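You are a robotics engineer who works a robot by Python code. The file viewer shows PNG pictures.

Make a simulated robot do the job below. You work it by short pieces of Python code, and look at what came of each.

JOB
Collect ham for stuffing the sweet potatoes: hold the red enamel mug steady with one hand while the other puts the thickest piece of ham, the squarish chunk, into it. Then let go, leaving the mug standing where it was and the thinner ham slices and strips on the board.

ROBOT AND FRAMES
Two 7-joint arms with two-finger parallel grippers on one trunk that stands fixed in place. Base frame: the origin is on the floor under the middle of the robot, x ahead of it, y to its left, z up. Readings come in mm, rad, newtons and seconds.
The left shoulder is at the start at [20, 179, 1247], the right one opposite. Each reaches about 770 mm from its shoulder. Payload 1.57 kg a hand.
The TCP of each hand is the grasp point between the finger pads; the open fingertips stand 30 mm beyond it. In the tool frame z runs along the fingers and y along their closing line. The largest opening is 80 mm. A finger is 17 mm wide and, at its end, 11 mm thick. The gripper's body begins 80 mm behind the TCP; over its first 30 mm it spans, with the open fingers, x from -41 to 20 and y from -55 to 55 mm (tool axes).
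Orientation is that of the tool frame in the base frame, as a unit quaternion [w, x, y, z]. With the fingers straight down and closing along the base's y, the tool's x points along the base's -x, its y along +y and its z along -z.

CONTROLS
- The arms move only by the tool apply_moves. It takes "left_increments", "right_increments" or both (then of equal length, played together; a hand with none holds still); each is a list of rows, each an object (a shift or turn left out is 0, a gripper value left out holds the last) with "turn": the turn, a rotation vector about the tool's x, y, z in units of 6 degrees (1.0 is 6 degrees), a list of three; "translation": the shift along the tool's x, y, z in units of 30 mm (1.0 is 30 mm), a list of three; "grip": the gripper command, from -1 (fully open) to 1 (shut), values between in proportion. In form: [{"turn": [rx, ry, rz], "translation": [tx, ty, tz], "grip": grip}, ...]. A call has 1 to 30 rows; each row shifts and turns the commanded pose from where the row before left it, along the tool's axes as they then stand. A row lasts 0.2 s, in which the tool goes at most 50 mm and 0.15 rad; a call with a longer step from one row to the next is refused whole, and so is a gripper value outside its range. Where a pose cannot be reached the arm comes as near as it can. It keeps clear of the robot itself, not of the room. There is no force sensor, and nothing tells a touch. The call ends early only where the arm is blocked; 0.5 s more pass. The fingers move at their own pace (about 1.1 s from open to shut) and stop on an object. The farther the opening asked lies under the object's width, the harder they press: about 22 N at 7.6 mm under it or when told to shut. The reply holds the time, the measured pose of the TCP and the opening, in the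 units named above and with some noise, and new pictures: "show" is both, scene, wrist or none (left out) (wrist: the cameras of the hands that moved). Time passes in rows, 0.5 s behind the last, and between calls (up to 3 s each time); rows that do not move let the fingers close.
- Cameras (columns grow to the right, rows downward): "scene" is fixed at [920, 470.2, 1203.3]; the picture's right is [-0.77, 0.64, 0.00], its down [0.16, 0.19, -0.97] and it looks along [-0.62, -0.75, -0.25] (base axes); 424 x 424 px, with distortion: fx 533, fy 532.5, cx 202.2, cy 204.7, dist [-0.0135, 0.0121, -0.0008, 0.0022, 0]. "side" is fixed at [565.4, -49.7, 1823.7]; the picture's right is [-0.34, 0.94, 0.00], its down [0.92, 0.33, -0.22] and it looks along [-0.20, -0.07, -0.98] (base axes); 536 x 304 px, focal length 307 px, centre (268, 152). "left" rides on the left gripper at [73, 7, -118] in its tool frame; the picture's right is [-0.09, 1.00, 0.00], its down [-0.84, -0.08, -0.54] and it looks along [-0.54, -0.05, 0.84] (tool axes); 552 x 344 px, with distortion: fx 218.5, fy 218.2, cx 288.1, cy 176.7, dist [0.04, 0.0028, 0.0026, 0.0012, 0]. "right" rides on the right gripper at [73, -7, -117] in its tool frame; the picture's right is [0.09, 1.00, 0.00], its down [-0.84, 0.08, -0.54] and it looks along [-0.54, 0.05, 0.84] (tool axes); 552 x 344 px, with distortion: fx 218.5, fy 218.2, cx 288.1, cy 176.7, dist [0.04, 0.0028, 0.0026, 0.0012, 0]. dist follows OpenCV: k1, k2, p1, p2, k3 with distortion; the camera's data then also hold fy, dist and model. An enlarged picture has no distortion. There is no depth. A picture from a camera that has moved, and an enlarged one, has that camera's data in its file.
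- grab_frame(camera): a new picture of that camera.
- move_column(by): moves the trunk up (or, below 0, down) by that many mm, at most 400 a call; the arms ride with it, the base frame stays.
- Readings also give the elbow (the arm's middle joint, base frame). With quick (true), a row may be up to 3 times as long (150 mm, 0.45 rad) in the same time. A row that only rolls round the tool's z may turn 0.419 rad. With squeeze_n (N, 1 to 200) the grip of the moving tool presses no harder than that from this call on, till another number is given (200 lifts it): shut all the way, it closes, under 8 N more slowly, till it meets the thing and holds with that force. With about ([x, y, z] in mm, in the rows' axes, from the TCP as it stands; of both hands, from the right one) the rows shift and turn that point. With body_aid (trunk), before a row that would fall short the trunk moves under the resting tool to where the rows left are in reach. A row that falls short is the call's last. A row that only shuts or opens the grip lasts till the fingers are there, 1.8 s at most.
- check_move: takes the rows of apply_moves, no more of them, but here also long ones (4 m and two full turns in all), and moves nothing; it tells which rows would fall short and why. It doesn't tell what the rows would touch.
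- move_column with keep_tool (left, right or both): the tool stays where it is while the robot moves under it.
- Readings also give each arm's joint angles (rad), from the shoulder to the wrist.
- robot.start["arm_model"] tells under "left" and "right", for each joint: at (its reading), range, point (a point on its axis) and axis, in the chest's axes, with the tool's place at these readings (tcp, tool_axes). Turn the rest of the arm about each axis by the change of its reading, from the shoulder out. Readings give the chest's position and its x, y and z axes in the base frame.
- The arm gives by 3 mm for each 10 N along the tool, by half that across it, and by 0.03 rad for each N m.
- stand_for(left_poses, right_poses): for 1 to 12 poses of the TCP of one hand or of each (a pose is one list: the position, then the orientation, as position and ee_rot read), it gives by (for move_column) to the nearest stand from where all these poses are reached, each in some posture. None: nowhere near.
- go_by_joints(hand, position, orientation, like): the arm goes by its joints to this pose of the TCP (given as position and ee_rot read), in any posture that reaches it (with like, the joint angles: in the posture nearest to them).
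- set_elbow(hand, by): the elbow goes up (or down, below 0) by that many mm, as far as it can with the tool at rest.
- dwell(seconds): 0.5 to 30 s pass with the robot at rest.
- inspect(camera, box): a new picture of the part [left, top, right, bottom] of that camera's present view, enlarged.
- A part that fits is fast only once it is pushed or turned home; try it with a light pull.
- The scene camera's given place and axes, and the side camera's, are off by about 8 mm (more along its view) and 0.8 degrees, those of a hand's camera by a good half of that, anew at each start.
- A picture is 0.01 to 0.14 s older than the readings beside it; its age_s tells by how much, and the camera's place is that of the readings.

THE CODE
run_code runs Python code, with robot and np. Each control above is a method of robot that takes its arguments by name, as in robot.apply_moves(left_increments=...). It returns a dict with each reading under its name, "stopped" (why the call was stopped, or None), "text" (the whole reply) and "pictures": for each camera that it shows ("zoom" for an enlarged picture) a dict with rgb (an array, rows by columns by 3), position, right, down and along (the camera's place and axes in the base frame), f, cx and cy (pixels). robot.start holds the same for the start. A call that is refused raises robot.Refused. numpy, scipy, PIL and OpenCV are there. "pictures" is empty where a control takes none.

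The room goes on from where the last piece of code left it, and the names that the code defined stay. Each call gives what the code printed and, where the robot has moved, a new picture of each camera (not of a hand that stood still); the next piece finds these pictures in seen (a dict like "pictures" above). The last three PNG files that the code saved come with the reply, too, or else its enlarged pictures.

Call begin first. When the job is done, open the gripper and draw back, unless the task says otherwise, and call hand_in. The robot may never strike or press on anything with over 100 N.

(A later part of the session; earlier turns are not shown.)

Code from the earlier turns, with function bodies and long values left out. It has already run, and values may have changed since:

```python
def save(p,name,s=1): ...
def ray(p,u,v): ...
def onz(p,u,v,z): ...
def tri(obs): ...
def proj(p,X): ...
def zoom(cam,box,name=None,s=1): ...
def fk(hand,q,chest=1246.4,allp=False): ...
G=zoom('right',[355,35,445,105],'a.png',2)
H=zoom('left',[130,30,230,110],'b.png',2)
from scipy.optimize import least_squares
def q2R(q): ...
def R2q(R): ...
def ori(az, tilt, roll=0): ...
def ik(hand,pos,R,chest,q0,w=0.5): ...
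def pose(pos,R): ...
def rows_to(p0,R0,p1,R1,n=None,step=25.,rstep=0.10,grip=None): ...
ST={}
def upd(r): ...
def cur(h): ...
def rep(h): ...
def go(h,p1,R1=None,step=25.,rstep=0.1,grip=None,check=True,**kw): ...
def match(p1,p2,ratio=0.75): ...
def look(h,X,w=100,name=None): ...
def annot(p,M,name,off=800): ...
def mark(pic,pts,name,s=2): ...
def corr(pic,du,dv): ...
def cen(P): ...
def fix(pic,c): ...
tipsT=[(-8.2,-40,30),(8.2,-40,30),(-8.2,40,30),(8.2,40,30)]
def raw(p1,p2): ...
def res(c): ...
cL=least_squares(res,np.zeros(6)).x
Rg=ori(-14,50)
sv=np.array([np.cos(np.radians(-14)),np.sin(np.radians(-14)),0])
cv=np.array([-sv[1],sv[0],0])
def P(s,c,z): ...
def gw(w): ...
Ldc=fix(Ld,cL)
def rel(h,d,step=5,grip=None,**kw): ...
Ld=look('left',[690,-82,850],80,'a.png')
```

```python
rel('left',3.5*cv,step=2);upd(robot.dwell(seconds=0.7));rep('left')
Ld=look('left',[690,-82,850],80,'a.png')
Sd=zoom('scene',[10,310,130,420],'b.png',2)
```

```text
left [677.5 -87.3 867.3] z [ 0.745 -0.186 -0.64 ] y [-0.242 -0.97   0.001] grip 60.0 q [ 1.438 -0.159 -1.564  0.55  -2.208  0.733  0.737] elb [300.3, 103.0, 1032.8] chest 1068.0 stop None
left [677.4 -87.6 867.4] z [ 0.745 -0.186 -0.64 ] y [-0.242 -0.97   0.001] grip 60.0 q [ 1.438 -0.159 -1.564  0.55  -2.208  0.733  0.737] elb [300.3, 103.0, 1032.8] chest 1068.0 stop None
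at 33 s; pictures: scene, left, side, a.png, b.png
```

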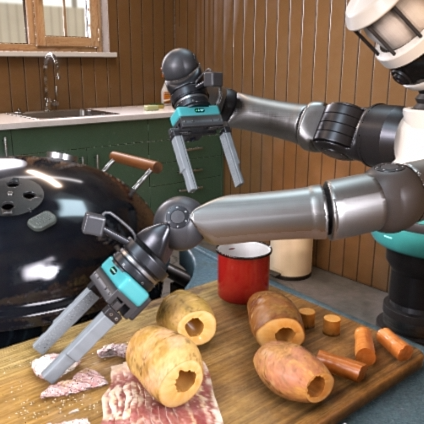

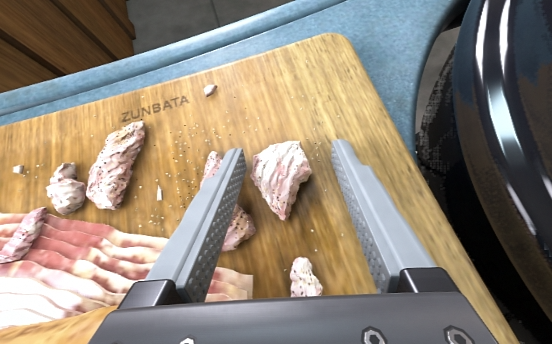

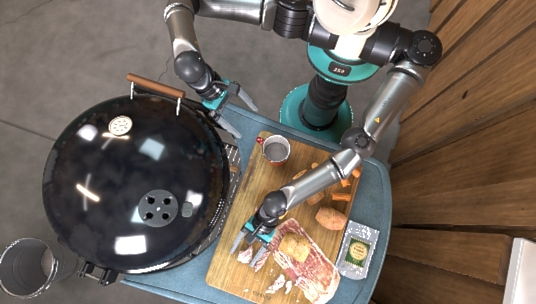

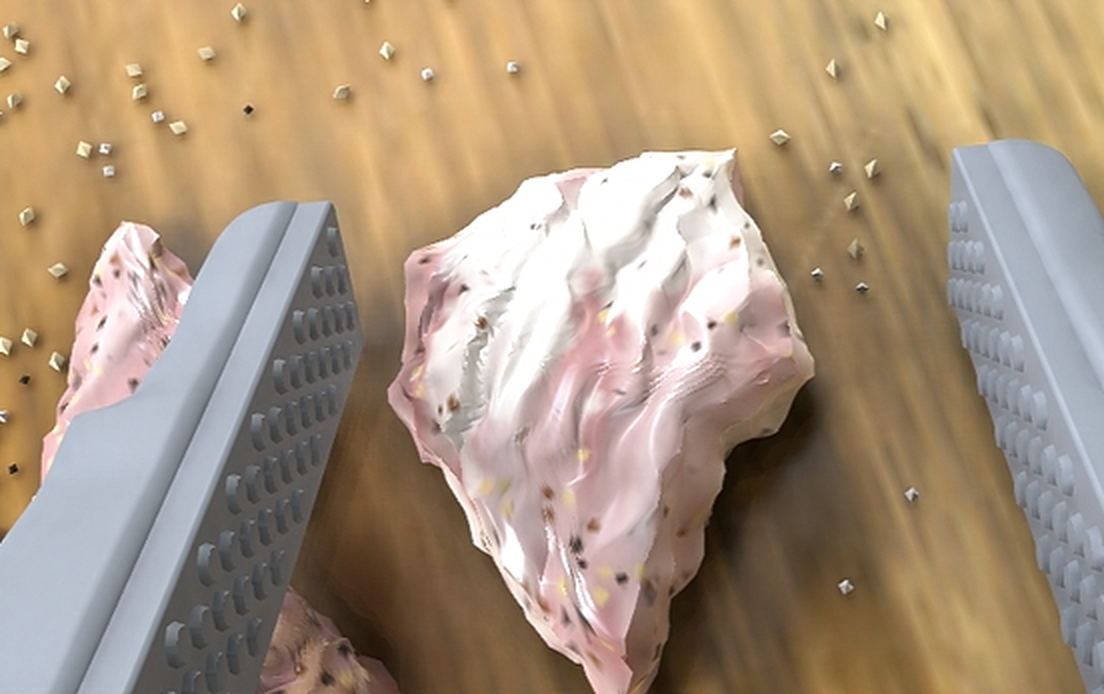

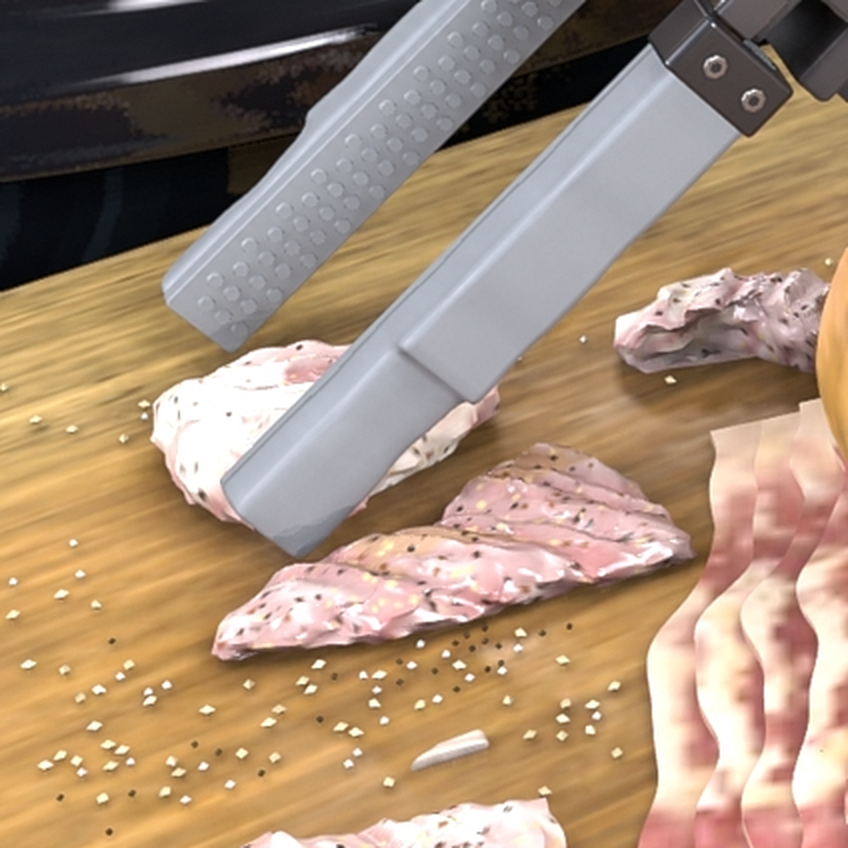

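```python
rel('left',-3.5*sv-1*cv+[0,0,-2],step=2);upd(robot.dwell(seconds=0.5));rep('left')
r=upd(robot.apply_moves(left_increments=[{'translation':[0,0.04,0],'grip':gw(54)},{'translation':[0,0.04,0],'grip':gw(49)},{},{}],squeeze_n=12));rep('left')
r=upd(robot.apply_moves(left_increments=[{'grip':1},{},{},{}],squeeze_n=12));rep('left')
Ld=look('left',[690,-82,850],80,'a.png')
Sd=zoom('scene',[10,310,130,420],'b.png',2)
```

```text
left [672.7 -87.8 865.2] z [ 0.745 -0.187 -0.64 ] y [-0.243 -0.97   0.   ] grip 60.0 q [ 1.436 -0.134 -1.576  0.611 -2.234  0.747  0.785] elb [305.1, 111.3, 1030.0] chest 1068.0 stop None
left [672.8 -87.6 865. ] z [ 0.745 -0.186 -0.64 ] y [-0.242 -0.97   0.001] grip 60.0 q [ 1.436 -0.134 -1.576  0.609 -2.234  0.747  0.784] elb [304.2, 111.4, 1029.0] chest 1068.0 stop None
left [672.4 -90.4 865.3] z [ 0.743 -0.179 -0.645] y [-0.236 -0.972 -0.002] grip 49.3 q [ 1.438 -0.154 -1.574  0.583 -2.227  0.752  0.775] elb [301.0, 108.2, 1030.4] chest 1068.0 stop None
left [672.2 -90.9 865.7] z [ 0.743 -0.184 -0.644] y [-0.241 -0.971 -0.   ] grip 18.0 q [ 1.438 -0.152 -1.574  0.586 -2.231  0.75   0.778] elb [301.0, 108.2, 1030.4] chest 1068.0 stop None
at 42 s; pictures: scene, left, side, a.png, b.png
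```

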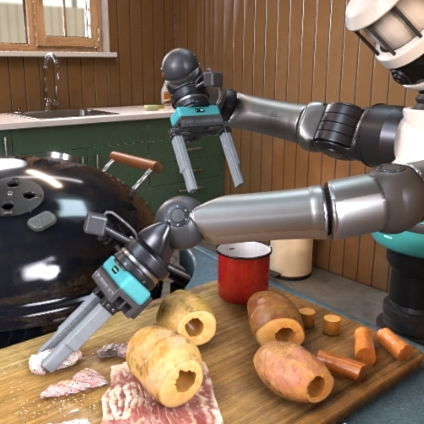

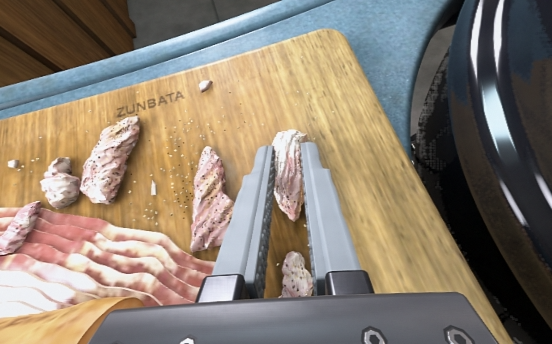

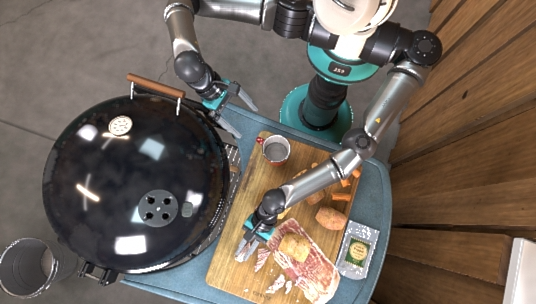

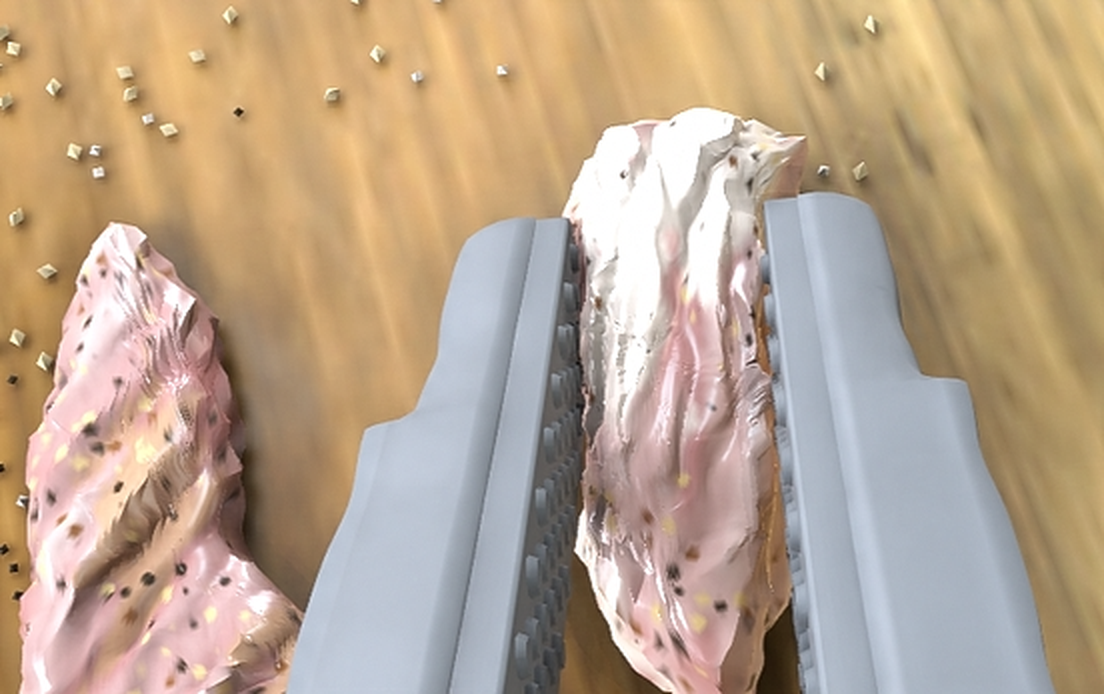

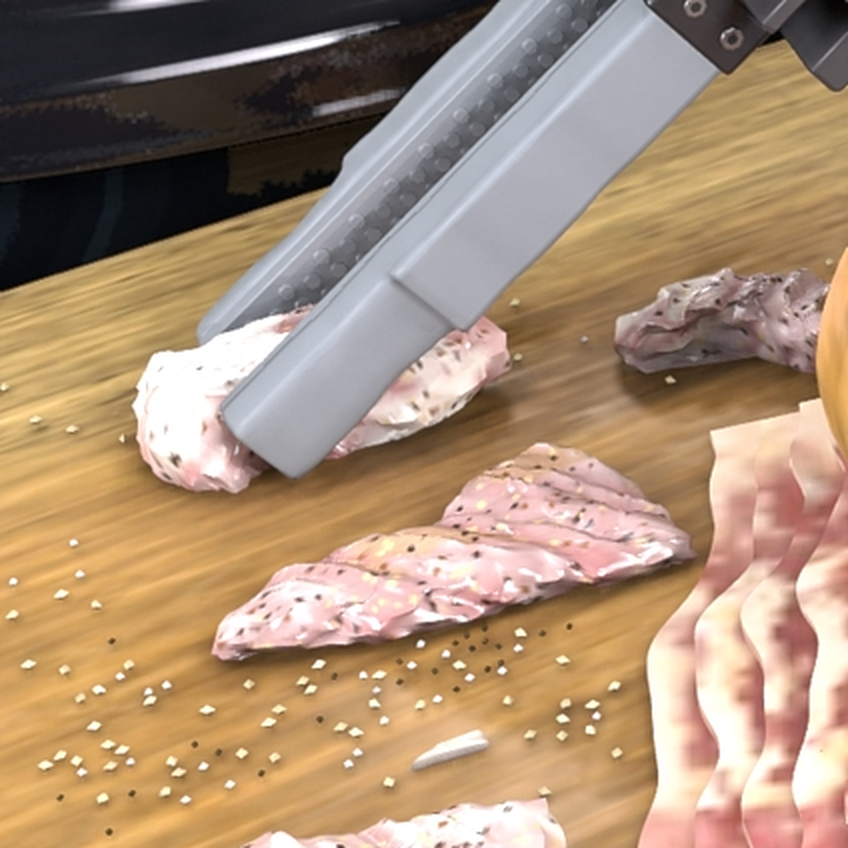

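```python
r=upd(robot.apply_moves(left_increments=[{'grip':gw(24)},{'grip':gw(29)},{},{}]));rep('left')
Ld=look('left',[690,-82,850],80,'a.png')
rel('left',[0,0,20],step=4);upd(robot.dwell(seconds=0.5));rep('left')
Ld=look('left',[690,-82,870],80,'c.png')
Sd=zoom('scene',[10,300,130,410],'b.png',2)
```

```text
left [671.9 -90.8 865.4] z [ 0.741 -0.18  -0.647] y [-0.236 -0.972  0.   ] grip 29.8 q [ 1.44  -0.152 -1.573  0.585 -2.224  0.754  0.773] elb [301.0, 108.2, 1030.4] chest 1068.0 stop None
left [672.9 -91.7 885.4] z [ 0.741 -0.18  -0.647] y [-0.236 -0.972  0.   ] grip 28.7 q [ 1.475 -0.138 -1.559  0.62  -2.208  0.794  0.768] elb [303.1, 112.8, 1040.3] chest 1068.0 stop None
left [673.  -91.9 885.4] z [ 0.741 -0.18  -0.647] y [-0.236 -0.972  0.   ] grip 28.7 q [ 1.475 -0.138 -1.559  0.62  -2.208  0.794  0.768] elb [303.1, 112.8, 1040.3] chest 1068.0 stop None
at 50 s; pictures: scene, left, side, a.png, c.png, b.png
```

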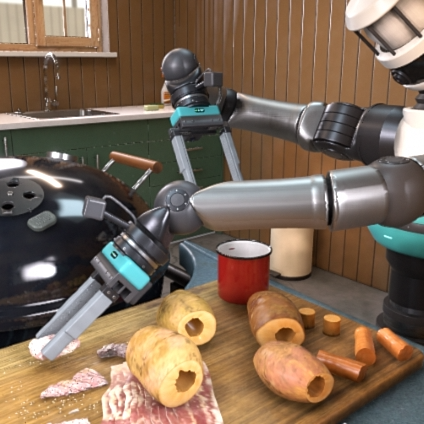

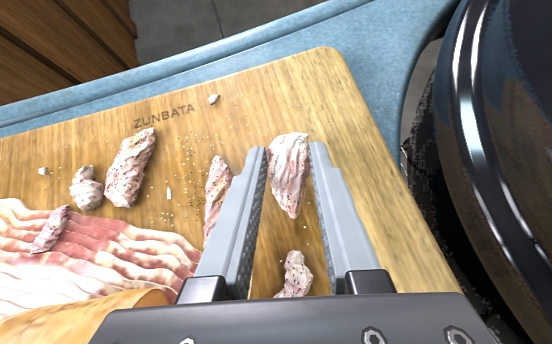

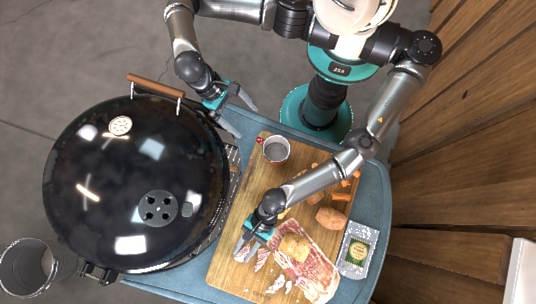

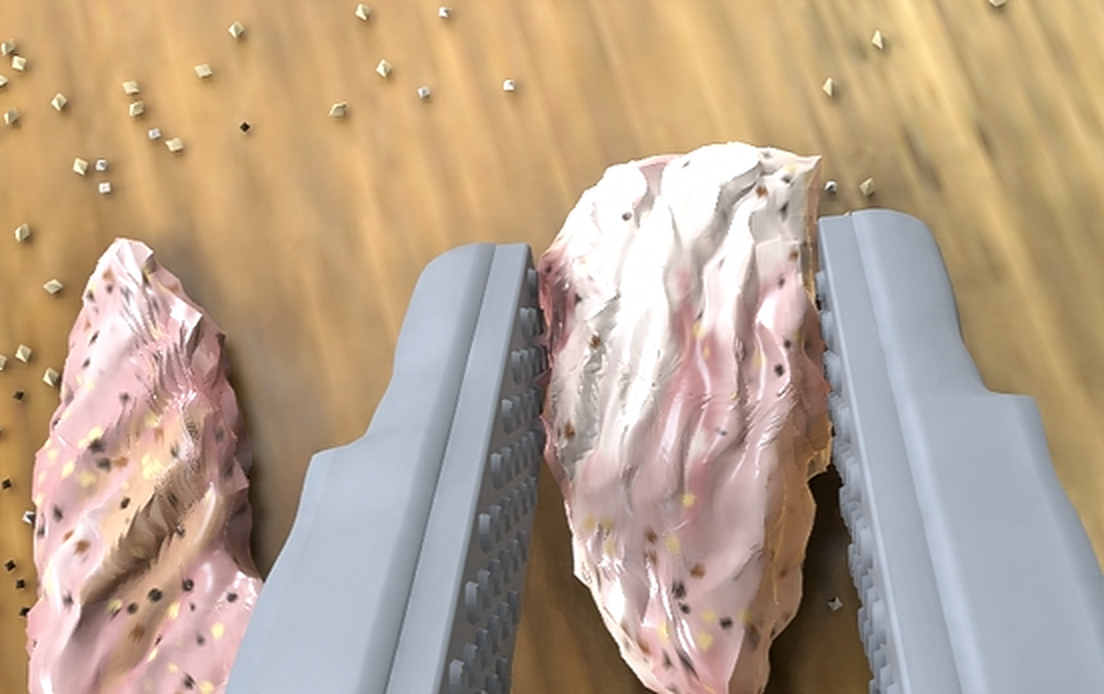

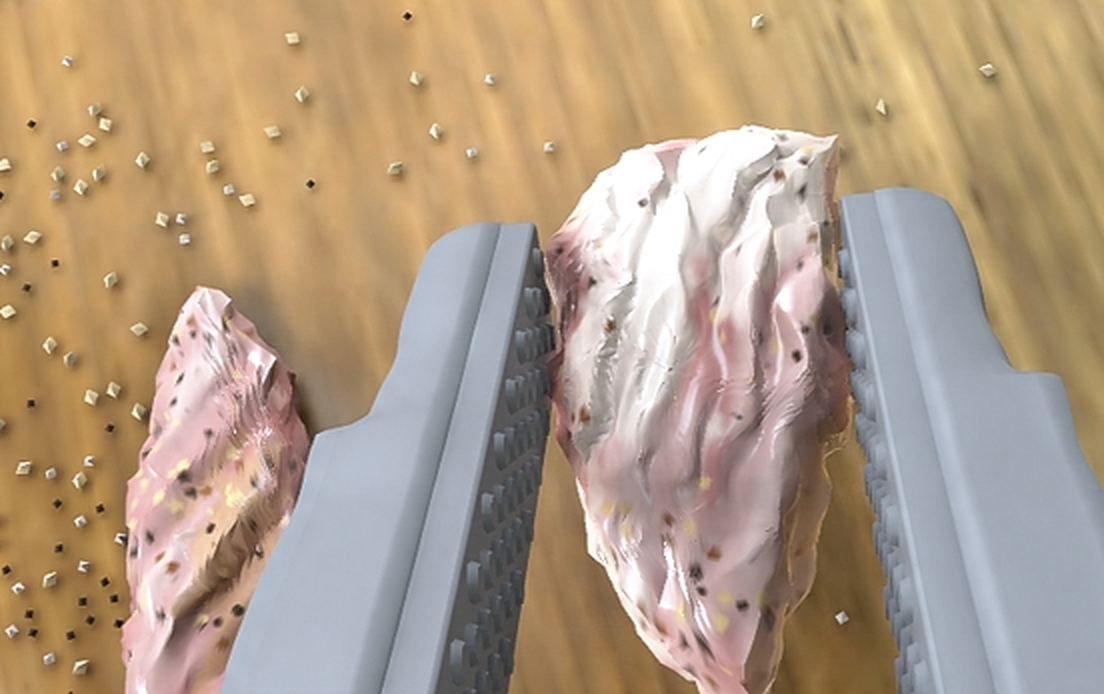

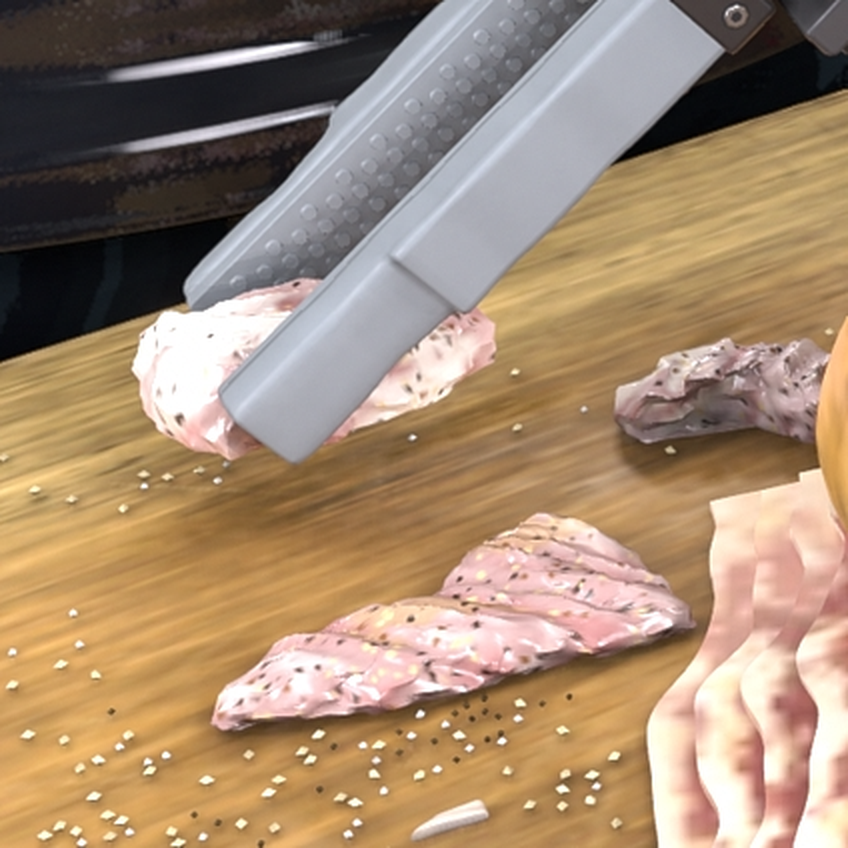

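```python
upd(robot.dwell(seconds=0.5));rep('right')
Rt=zoom('right',[205,100,385,210],'a.png',2)
pr,Rr=cur('right')
mark(Rt,[pr+Rr@np.array(t) for t in tipsT],'a.png')
Rm=zoom('right',[205,30,385,150],'b.png',2)
```

```text
right [ 329.6 -214.7 1018.9] z [ 0.107  0.559 -0.822] y [ 0.983 -0.186  0.001] grip 80.2 q [ 2.07   1.403 -1.672  2.009 -0.923  1.426 -0.705] elb [88.1, -462.0, 1099.5] chest 1068.0 stop None
[183.4 362.6] [178.  239.6] [816.2 414.1] [845.3 296.9]
at 55 s; pictures: scene, side, a.png, b.png
```

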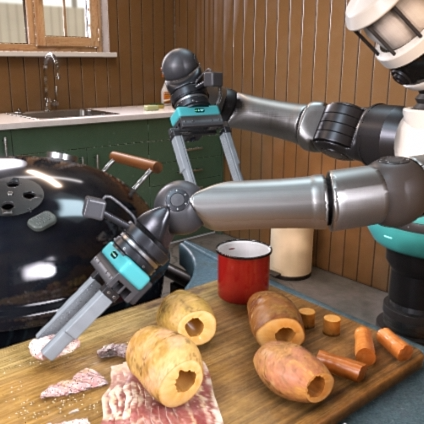

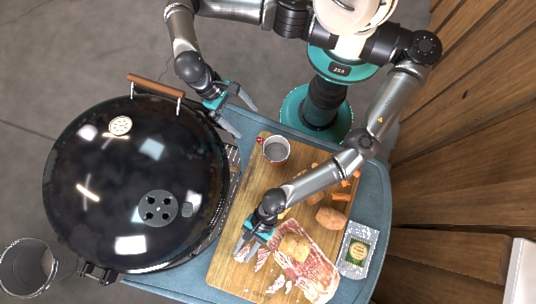

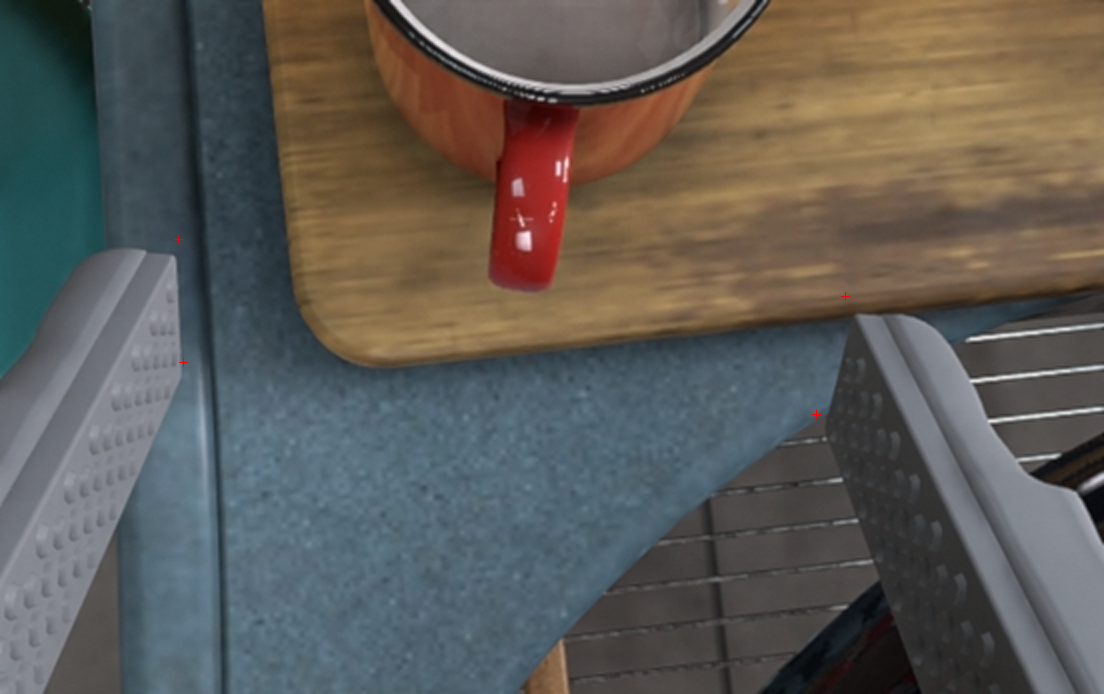

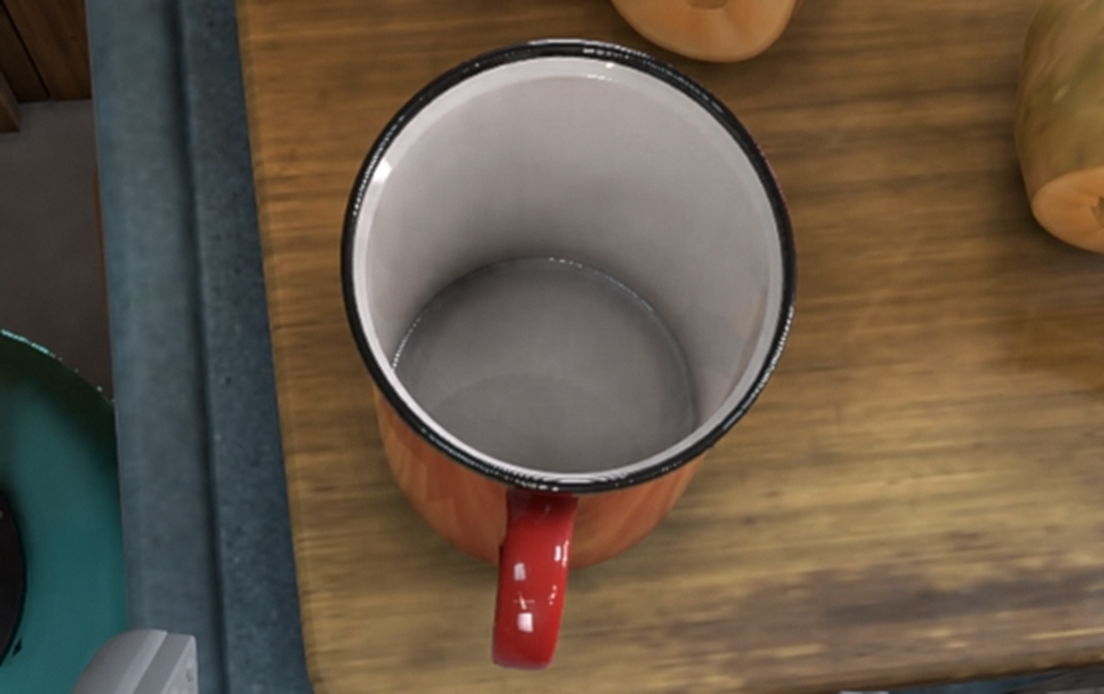

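```python
tipsIR=np.array([(181,378),(176,256),(826,430),(857,315)])/2
def resR(c):
    q=fix(Rt,c)
    return np.r_[np.ravel([proj(q,pr+Rr@np.array(t))-i for t,i in zip(tipsT,tipsIR)]),c[:2]/5,c[2]/10,c[3:]/0.008]
cR=least_squares(resR,np.zeros(6)).x;print(cR,resR(cR))
Rmc=fix(Rm,cR);Gc=fix(G,cR);Hc=fix(H,cL)
rim={'Rm':(Rmc,[(342,260),(565,39),(796,270),(565,492),(400,108),(735,115),(725,437),(400,418)]),
 'G':(Gc,[(374,420),(700,80),(900,280),(560,631),(500,165),(790,535),(860,150),(420,570)]),
 'H':(Hc,[(283,280),(460,101),(765,410),(580,608),(640,185),(365,490),(340,150),(720,555)])}
def rr(x,keys):
    return np.array([np.linalg.norm(onz(rim[k][0],u/2,v/2,x[2])[:2]-x[:2])-x[3] for k in keys for u,v in rim[k][1]])
for keys in [('Rm','G'),('Rm','H'),('Rm','G','H')]:
    s=least_squares(rr,[356,-102,918,44],args=(keys,));print(keys,s.x,np.abs(s.fun).max())
for z in (912,916,920):
    s=least_squares(lambda x:rr([x[0],x[1],z,x[2]],('Rm',)),[356,-102,44]);print(z,s.x)
for uv in [(508,495),(577,498),(500,560),(571,560),(493,655),(553,660),(522,668)]:
    print(uv,onz(Rmc,uv[0]/2,uv[1]/2,900),onz(Rmc,uv[0]/2,uv[1]/2,890))
print(tri([(Rmc,523/2,603/2),(Gc,293/2,232/2)]))
```

```text
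[-0.566 -2.652  3.107 -0.002  0.    -0.001] [ 0.259  0.617  0.023 -0.611  0.015  0.87  -0.294 -0.821 -0.113 -0.53
  0.311 -0.239  0.029 -0.101]
('Rm', 'G') [359.478 -99.328 910.411  44.803] 1.4674860069844655
('Rm', 'H') [ 359.173 -104.218  919.407   43.32 ] 2.1773838027304038
('Rm', 'G', 'H') [ 359.048 -103.989  919.839   43.428] 2.4073903467336493
912 [ 358.952 -100.56    44.551]
916 [ 358.336 -102.483   43.82 ]
920 [ 357.719 -104.405   43.089]
(508, 495) [ 342.881 -140.487  900.   ] [ 343.721 -137.467  890.   ]
(577, 498) [ 356.738 -142.404  900.   ] [ 358.12  -139.459  890.   ]
(500, 560) [ 339.821 -153.466  900.   ] [ 340.541 -150.954  890.   ]
(571, 560) [ 354.115 -154.849  900.   ] [ 355.394 -152.391  890.   ]
(493, 655) [ 336.307 -172.443  900.   ] [ 336.889 -170.673  890.   ]
(553, 660) [ 348.228 -174.663  900.   ] [ 349.277 -172.979  890.   ]
(522, 668) [ 341.825 -175.641  900.   ] [ 342.624 -173.995  890.   ]
(array([ 343.608, -163.316,  904.042]), [0.4936500526904716, 0.4936500526903502])
at 55 s; pictures: none, as the robot has not moved
```

```python
Rtc=fix(Rt,cR)
def on_tool_x(pic,u,v,p,R,x):
    o,d=ray(pic,u,v);o=R.T@(o-p);d=R.T@d;return o+d*(x-o[0])/d[0]
for uv in [(857,315),(915,317),(950,345),(1020,470),(1078,490),(1103,545)]: print(uv,on_tool_x(Rtc,uv[0]/2,uv[1]/2,pr,Rr,8.2))
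MC=np.array([358.5,-103.,917.]);hv=np.array([np.cos(np.radians(77)),np.sin(np.radians(77)),0])
Rh=ori(77,37)
tipH=np.r_[MC[:2],876]-55*hv;TH=tipH-30*Rh[:,2];print(TH)
q,e=ik('right',TH,Rh,1068,np.array(ST['right_joint angles']));pts=fk('right',q,1068,True)[2];print(q,e,pts[3],pts[5])
def segd(a,b,c,d):
    t=np.linspace(0,1,60)[:,None];return np.linalg.norm((a+(b-a)*t)[:,None]-(c+(d-c)*t)[None],axis=2).min()
print('forearm to grill handle',segd(pts[3],pts[5],np.array([316,-394,1011.]),np.array([323,-554,1010.])))
go('right',TH-55*Rh[:,2],Rh,step=12,grip=gw(44));upd(robot.dwell(seconds=0.5));rep('right')
Rm2=zoom('right',[185,20,395,200],'a.png',2)
zoom('side',[150,40,310,180],'b.png',2)
```

```text
(857, 315) [ 8.2   39.961 29.554]
(915, 317) [ 8.2   47.173 30.398]
(950, 345) [ 8.2   49.516 23.554]
(1020, 470) [ 8.2   49.032 -3.292]
(1078, 490) [ 8.2   53.824 -6.189]
(1103, 545) [  8.2    52.802 -15.428]
[ 342.066 -174.182  899.959]
[ 1.825  1.389 -1.851  2.151 -1.14   1.001 -0.72 ] 0.0010988870569624725 [  98.737 -460.722 1080.381] [ 313.735 -297.347 1067.673]
forearm to grill handle 98.23199277061323
right [ 334.5 -205.3  944.7] z [ 0.14   0.589 -0.796] y [ 0.973 -0.23   0.001] grip 44.1 q [ 1.895  1.475 -1.754  2.11  -1.037  1.183 -0.766] elb [72.7, -465.6, 1080.8] chest 1068.0 stop None
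right [ 334.5 -205.1  945. ] z [ 0.14   0.589 -0.796] y [ 0.973 -0.23   0.001] grip 44.1 q [ 1.895  1.475 -1.752  2.11  -1.037  1.183 -0.766] elb [73.7, -465.1, 1080.5] chest 1068.0 stop None
at 61 s; pictures: scene, right, side, a.png, b.png
```

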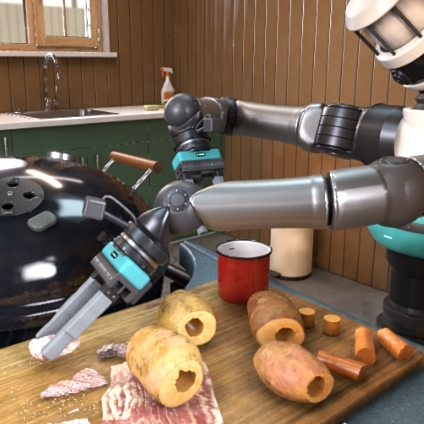

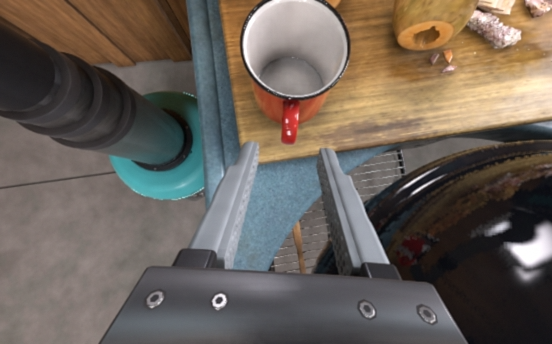

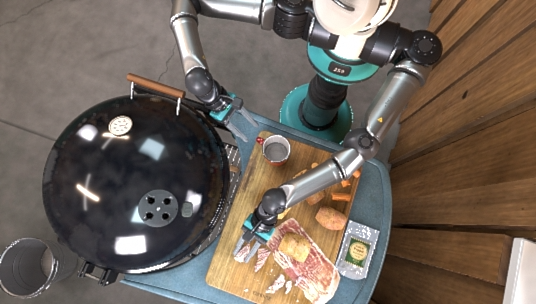

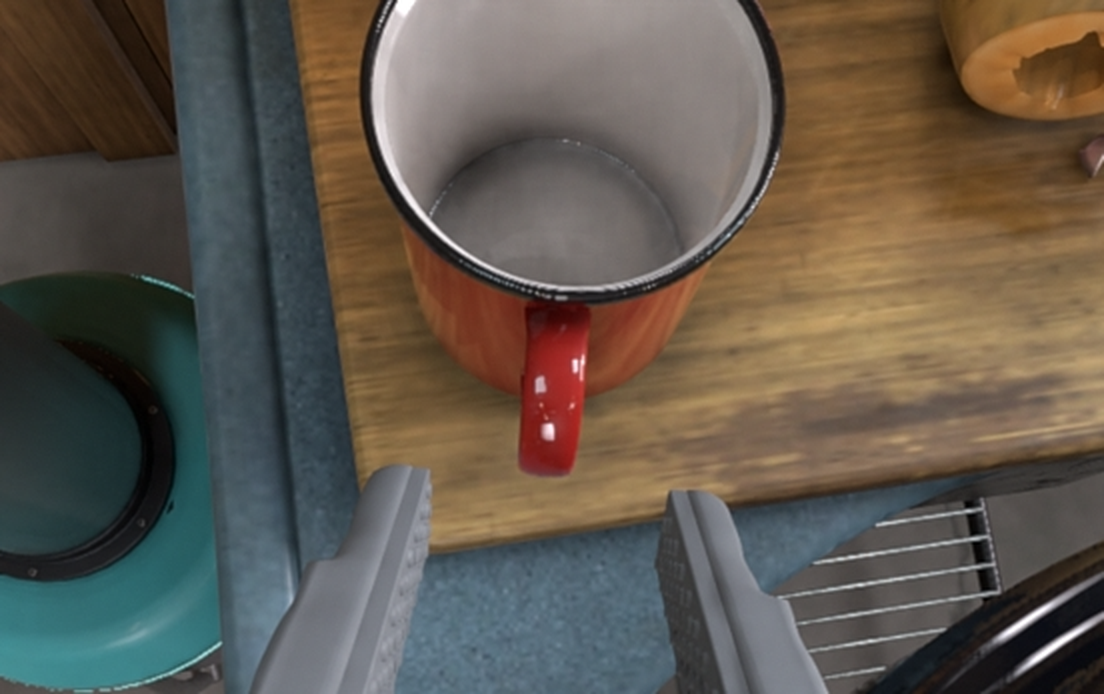

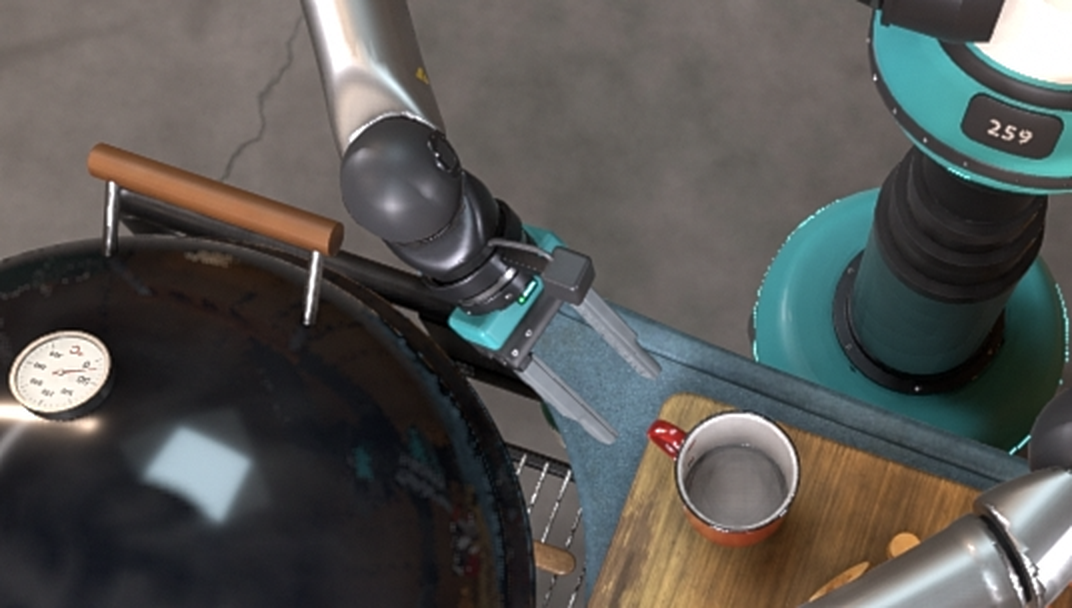

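```python
go('right',TH,Rh,step=6);upd(robot.dwell(seconds=0.5));rep('right')
Rm3=zoom('right',[215,70,365,200],'a.png',2)
zoom('side',[215,100,305,175],'b.png',2)
```

```text
right [ 342.4 -174.3  899.2] z [ 0.128  0.585 -0.801] y [ 0.976 -0.219 -0.005] grip 44.1 q [ 1.785  1.388 -1.808  2.143 -1.14   1.016 -0.724] elb [101.2, -458.9, 1077.2] chest 1068.0 stop None
right [ 342.5 -174.4  899.7] z [ 0.129  0.584 -0.802] y [ 0.975 -0.221 -0.004] grip 44.1 q [ 1.787  1.388 -1.808  2.143 -1.14   1.016 -0.724] elb [101.0, -459.3, 1077.7] chest 1068.0 stop None
at 67 s; pictures: scene, right, side, a.png, b.png
```

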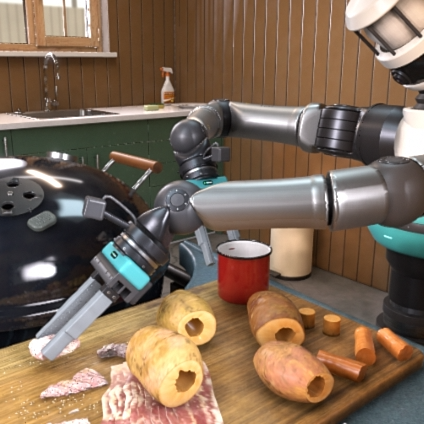

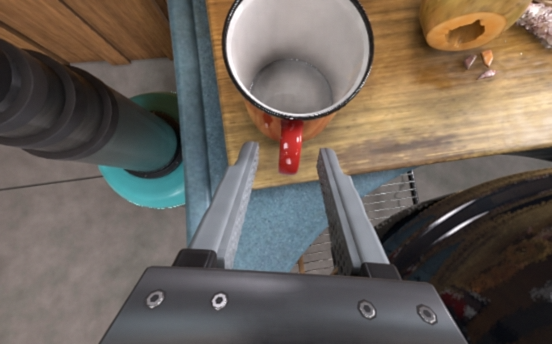

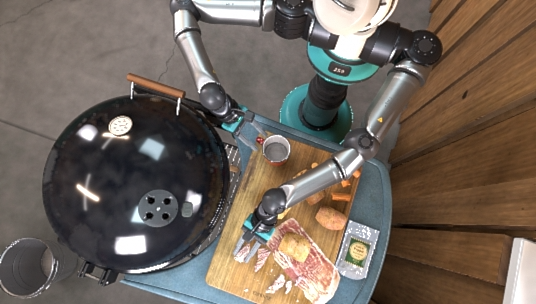

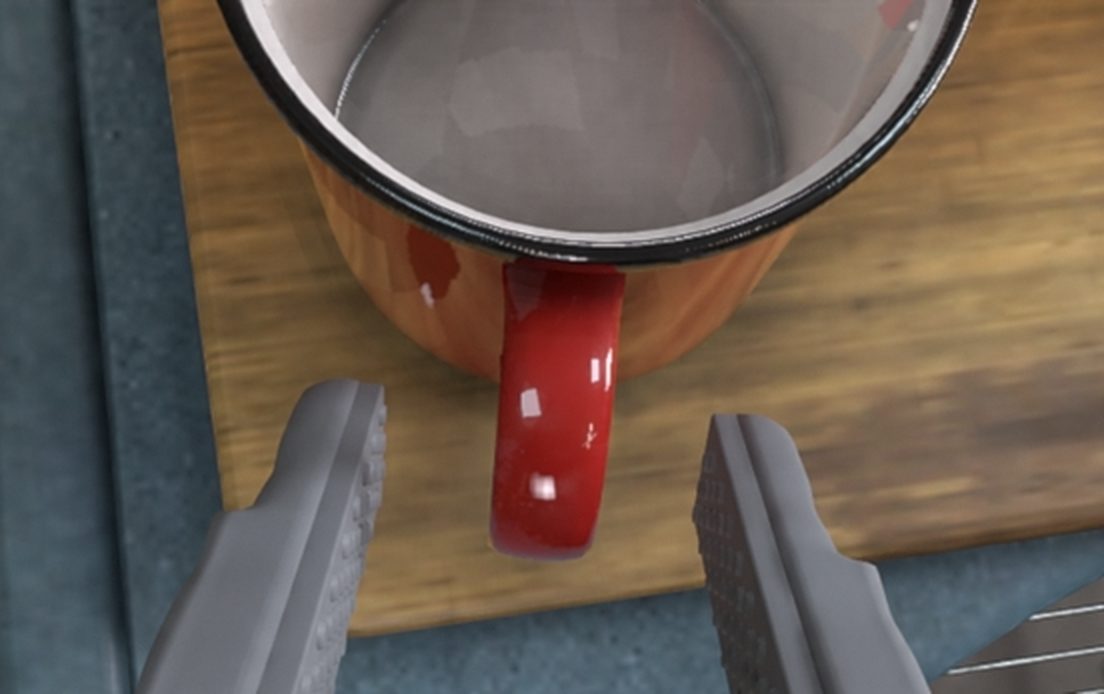

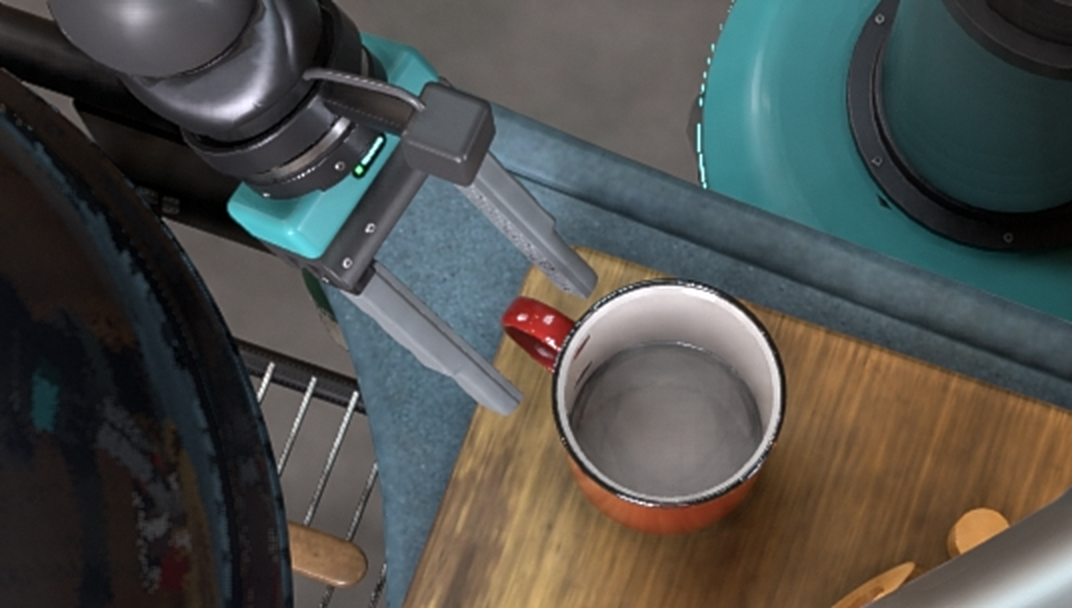

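```python
pr,Rr=cur('right');Rm3c=fix(Rm3,cR)
for uv in [(500,400),(612,410),(490,535),(597,542)]:
    X=onz(Rm3c,uv[0]/2,uv[1]/2,903 if uv[1]<500 else 890);print(Rr.T@(X-pr))
rel('right',2*hv,step=2)
r=upd(robot.apply_moves(right_increments=[{'grip':gw(24)},{}],squeeze_n=16));rep('right')
r=upd(robot.apply_moves(right_increments=[{'grip':1},{},{}],squeeze_n=16));rep('right')
Rm3=zoom('right',[195,0,395,200],'a.png',2)
zoom('side',[215,100,305,175],'b.png',2)
look('left',[690,-82,870],80,'c.png');
```

```text
[17.008 -7.26   8.603]
[16.981  5.54   8.522]
[-2.15  -7.165 10.531]
[-1.982  6.143 10.594]
right [ 342.7 -174.4  900.2] z [ 0.129  0.584 -0.802] y [ 0.975 -0.221 -0.004] grip 44.1 q [ 1.785  1.386 -1.806  2.145 -1.141  1.014 -0.719] elb [97.9, -458.8, 1079.6] chest 1068.0 stop None
right [ 343.1 -174.1  900.1] z [ 0.128  0.585 -0.801] y [ 0.975 -0.22  -0.005] grip 24.0 q [ 1.785  1.382 -1.806  2.145 -1.143  1.012 -0.717] elb [101.6, -458.6, 1075.9] chest 1068.0 stop None
right [ 343.1 -174.1  900. ] z [ 0.129  0.584 -0.802] y [ 0.975 -0.221 -0.004] grip 12.8 q [ 1.785  1.384 -1.806  2.145 -1.143  1.012 -0.717] elb [101.6, -458.6, 1075.9] chest 1068.0 stop None
at 74 s; pictures: scene, right, side, a.png, b.png, c.png
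```

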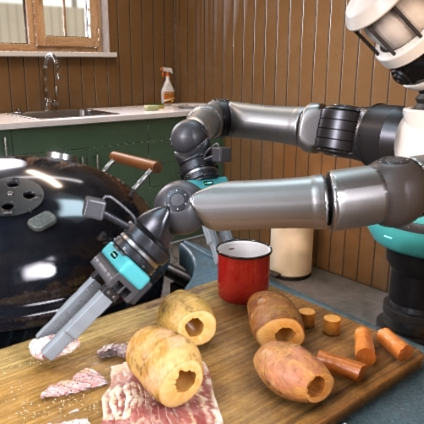

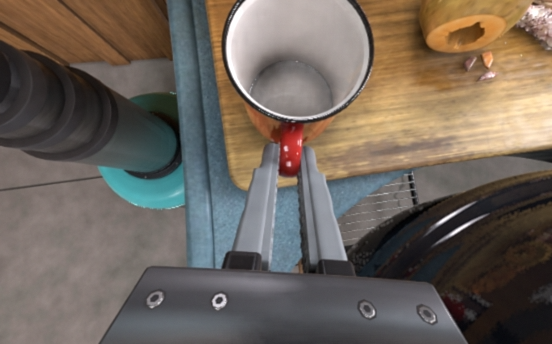

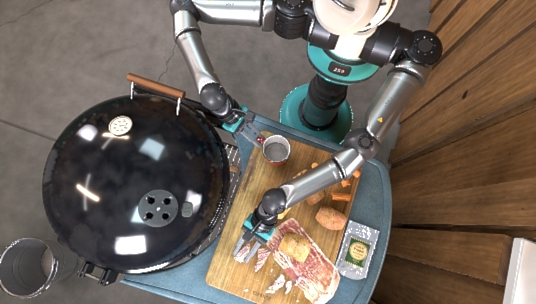

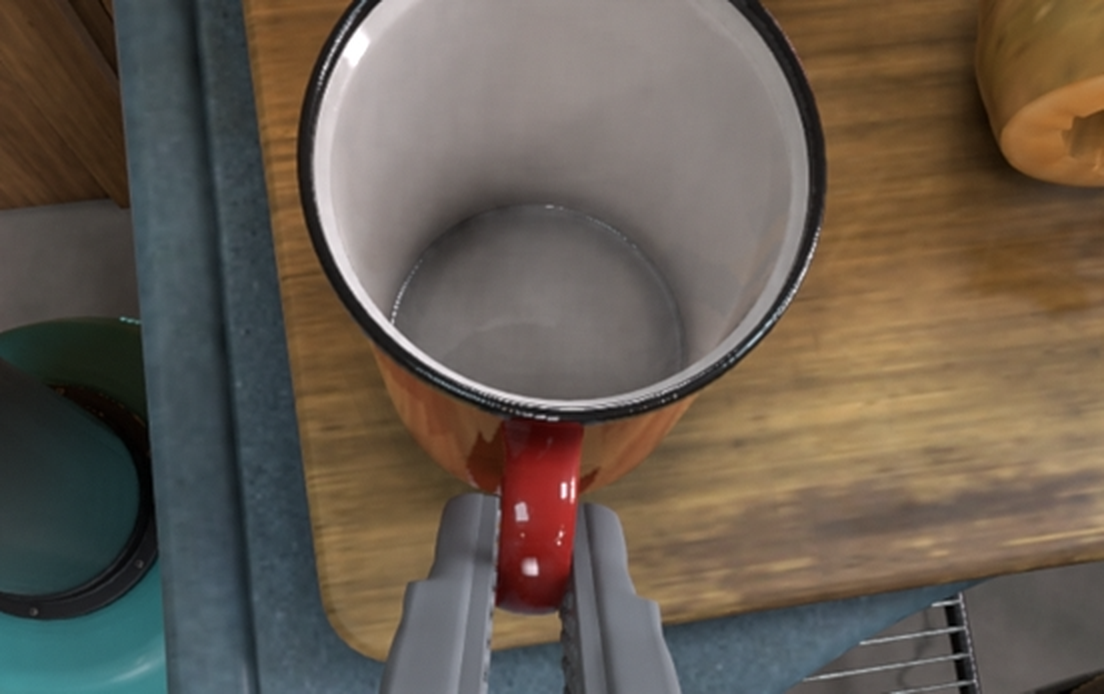

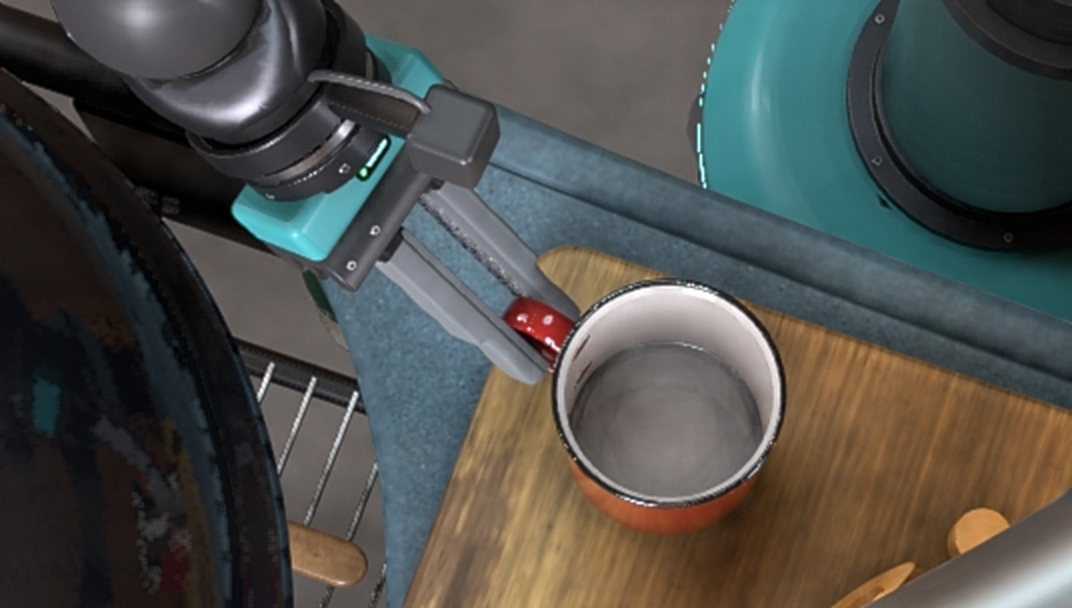

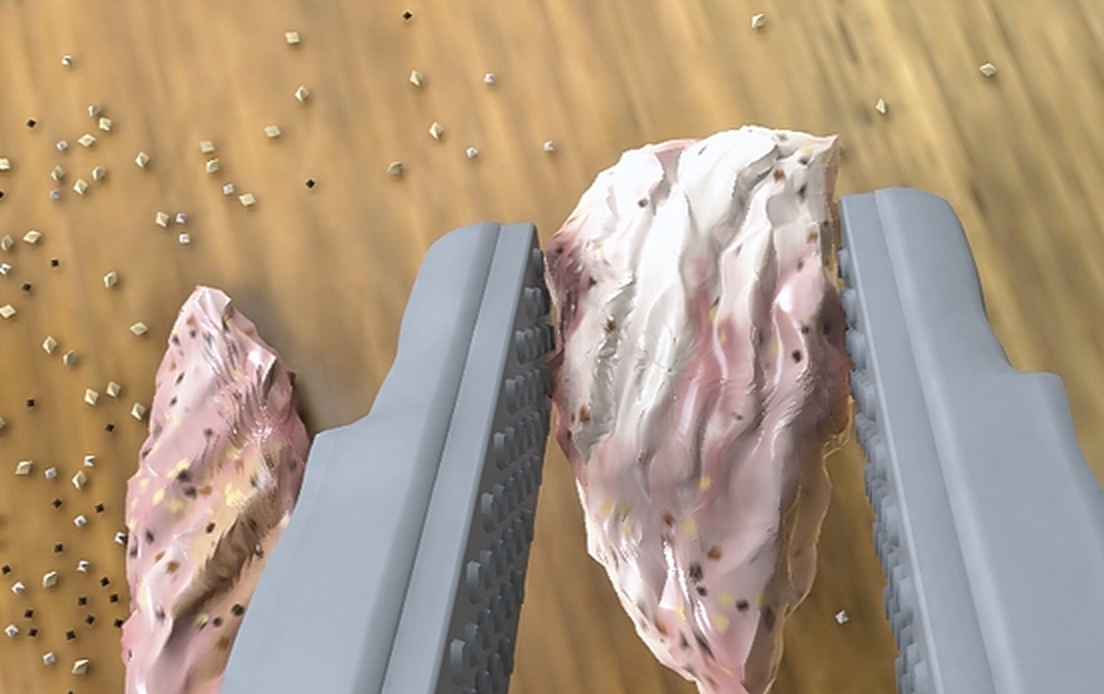

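```python
Rp=ori(45,-6)
go('left',[655,-85,975],Rg,step=12)
go('left',[470,-60,995],ori(25,8),step=12,rstep=0.06)
print(robot.check_move(left_increments=rows_to(*cur('left'),[365,-97,985],Rp))['text'])
upd(robot.dwell(seconds=0.5));rep('right')
```

```text
left [653.5 -85.1 974.4] z [ 0.744 -0.191 -0.64 ] y [-0.247 -0.969  0.003] grip 28.7 q [ 1.627 -0.005 -1.504  0.897 -2.162  0.986  0.819] elb [308.4, 149.4, 1085.6] chest 1068.0 stop None
left [470.1 -59.4 995.5] z [ 0.13   0.068 -0.989] y [ 0.425 -0.905 -0.006] grip 28.7 q [ 1.787 -0.014 -1.408  1.063 -1.604  1.813  1.511] elb [303.3, 146.3, 1134.9] chest 1068.4 stop None
every row is in reach
right [ 343.1 -174.1  900. ] z [ 0.134  0.584 -0.8  ] y [ 0.975 -0.224 -0.   ] grip 12.8 q [ 1.792  1.382 -1.817  2.145 -1.145  1.009 -0.717] elb [101.6, -458.6, 1075.9] chest 1068.5 stop None
at 84 s; pictures: scene, left, side
```

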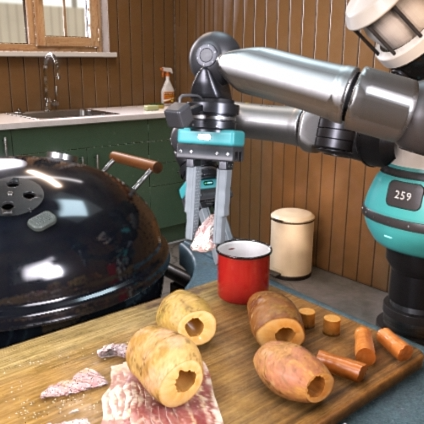

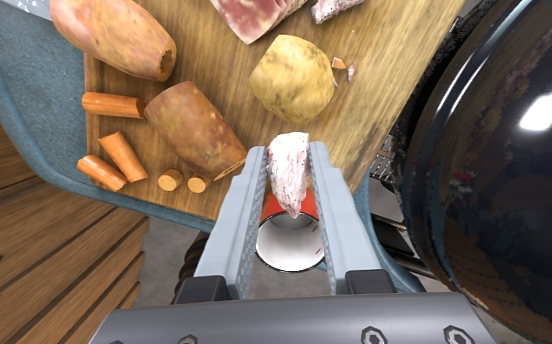

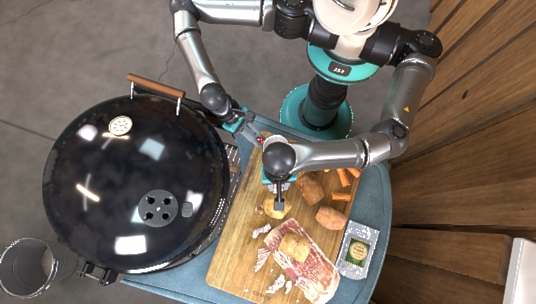

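```python
Tin=np.r_[MC[:2],905.]
go('left',Tin-78*Rp[:,2],Rp,step=10,rstep=0.06);upd(robot.dwell(seconds=0.5));rep('left');rep('right')
Lm=look('left',MC,130);Lmc=fix(Lm,cL)
circ=[MC+43.5*np.array([np.cos(a),np.sin(a),0]) for a in np.linspace(0,2*np.pi,16,endpoint=False)]
mark(Lmc,circ,'a.png')
zoom('scene',[160,110,330,310],'b.png',2);
```

```text
left [364.3 -97.1 983.5] z [-0.073 -0.078 -0.994] y [ 0.712 -0.702  0.003] grip 28.7 q [ 1.78   0.072 -1.408  1.424 -1.297  1.71   2.194] elb [303.0, 169.6, 1133.0] chest 1068.0 stop None
left [364.3 -96.6 983.2] z [-0.074 -0.076 -0.994] y [ 0.71  -0.704  0.001] grip 28.7 q [ 1.78   0.073 -1.408  1.426 -1.297  1.71   2.192] elb [307.5, 171.7, 1130.0] chest 1068.0 stop None
right [ 343.1 -174.1  900. ] z [ 0.134  0.584 -0.8  ] y [ 0.975 -0.224 -0.   ] grip 12.8 q [ 1.792  1.382 -1.815  2.145 -1.143  1.011 -0.717] elb [101.6, -458.6, 1075.9] chest 1068.0 stop None
[724.9 175.4] [642.6 126.7] [542.6 115.5] [447.3 145.2] [377.  207.3] [342.8 286.3] [345.6 366.1] [379.1 434.7] [434.8 485.1] [504. 514.] [578.9 519.9] [652.3 502.7] [716.8 463.2] [764.3 403.7] [786.1 329. ] [774.3 248.3]
at 91 s; pictures: scene, left, side, a.png, b.png
```

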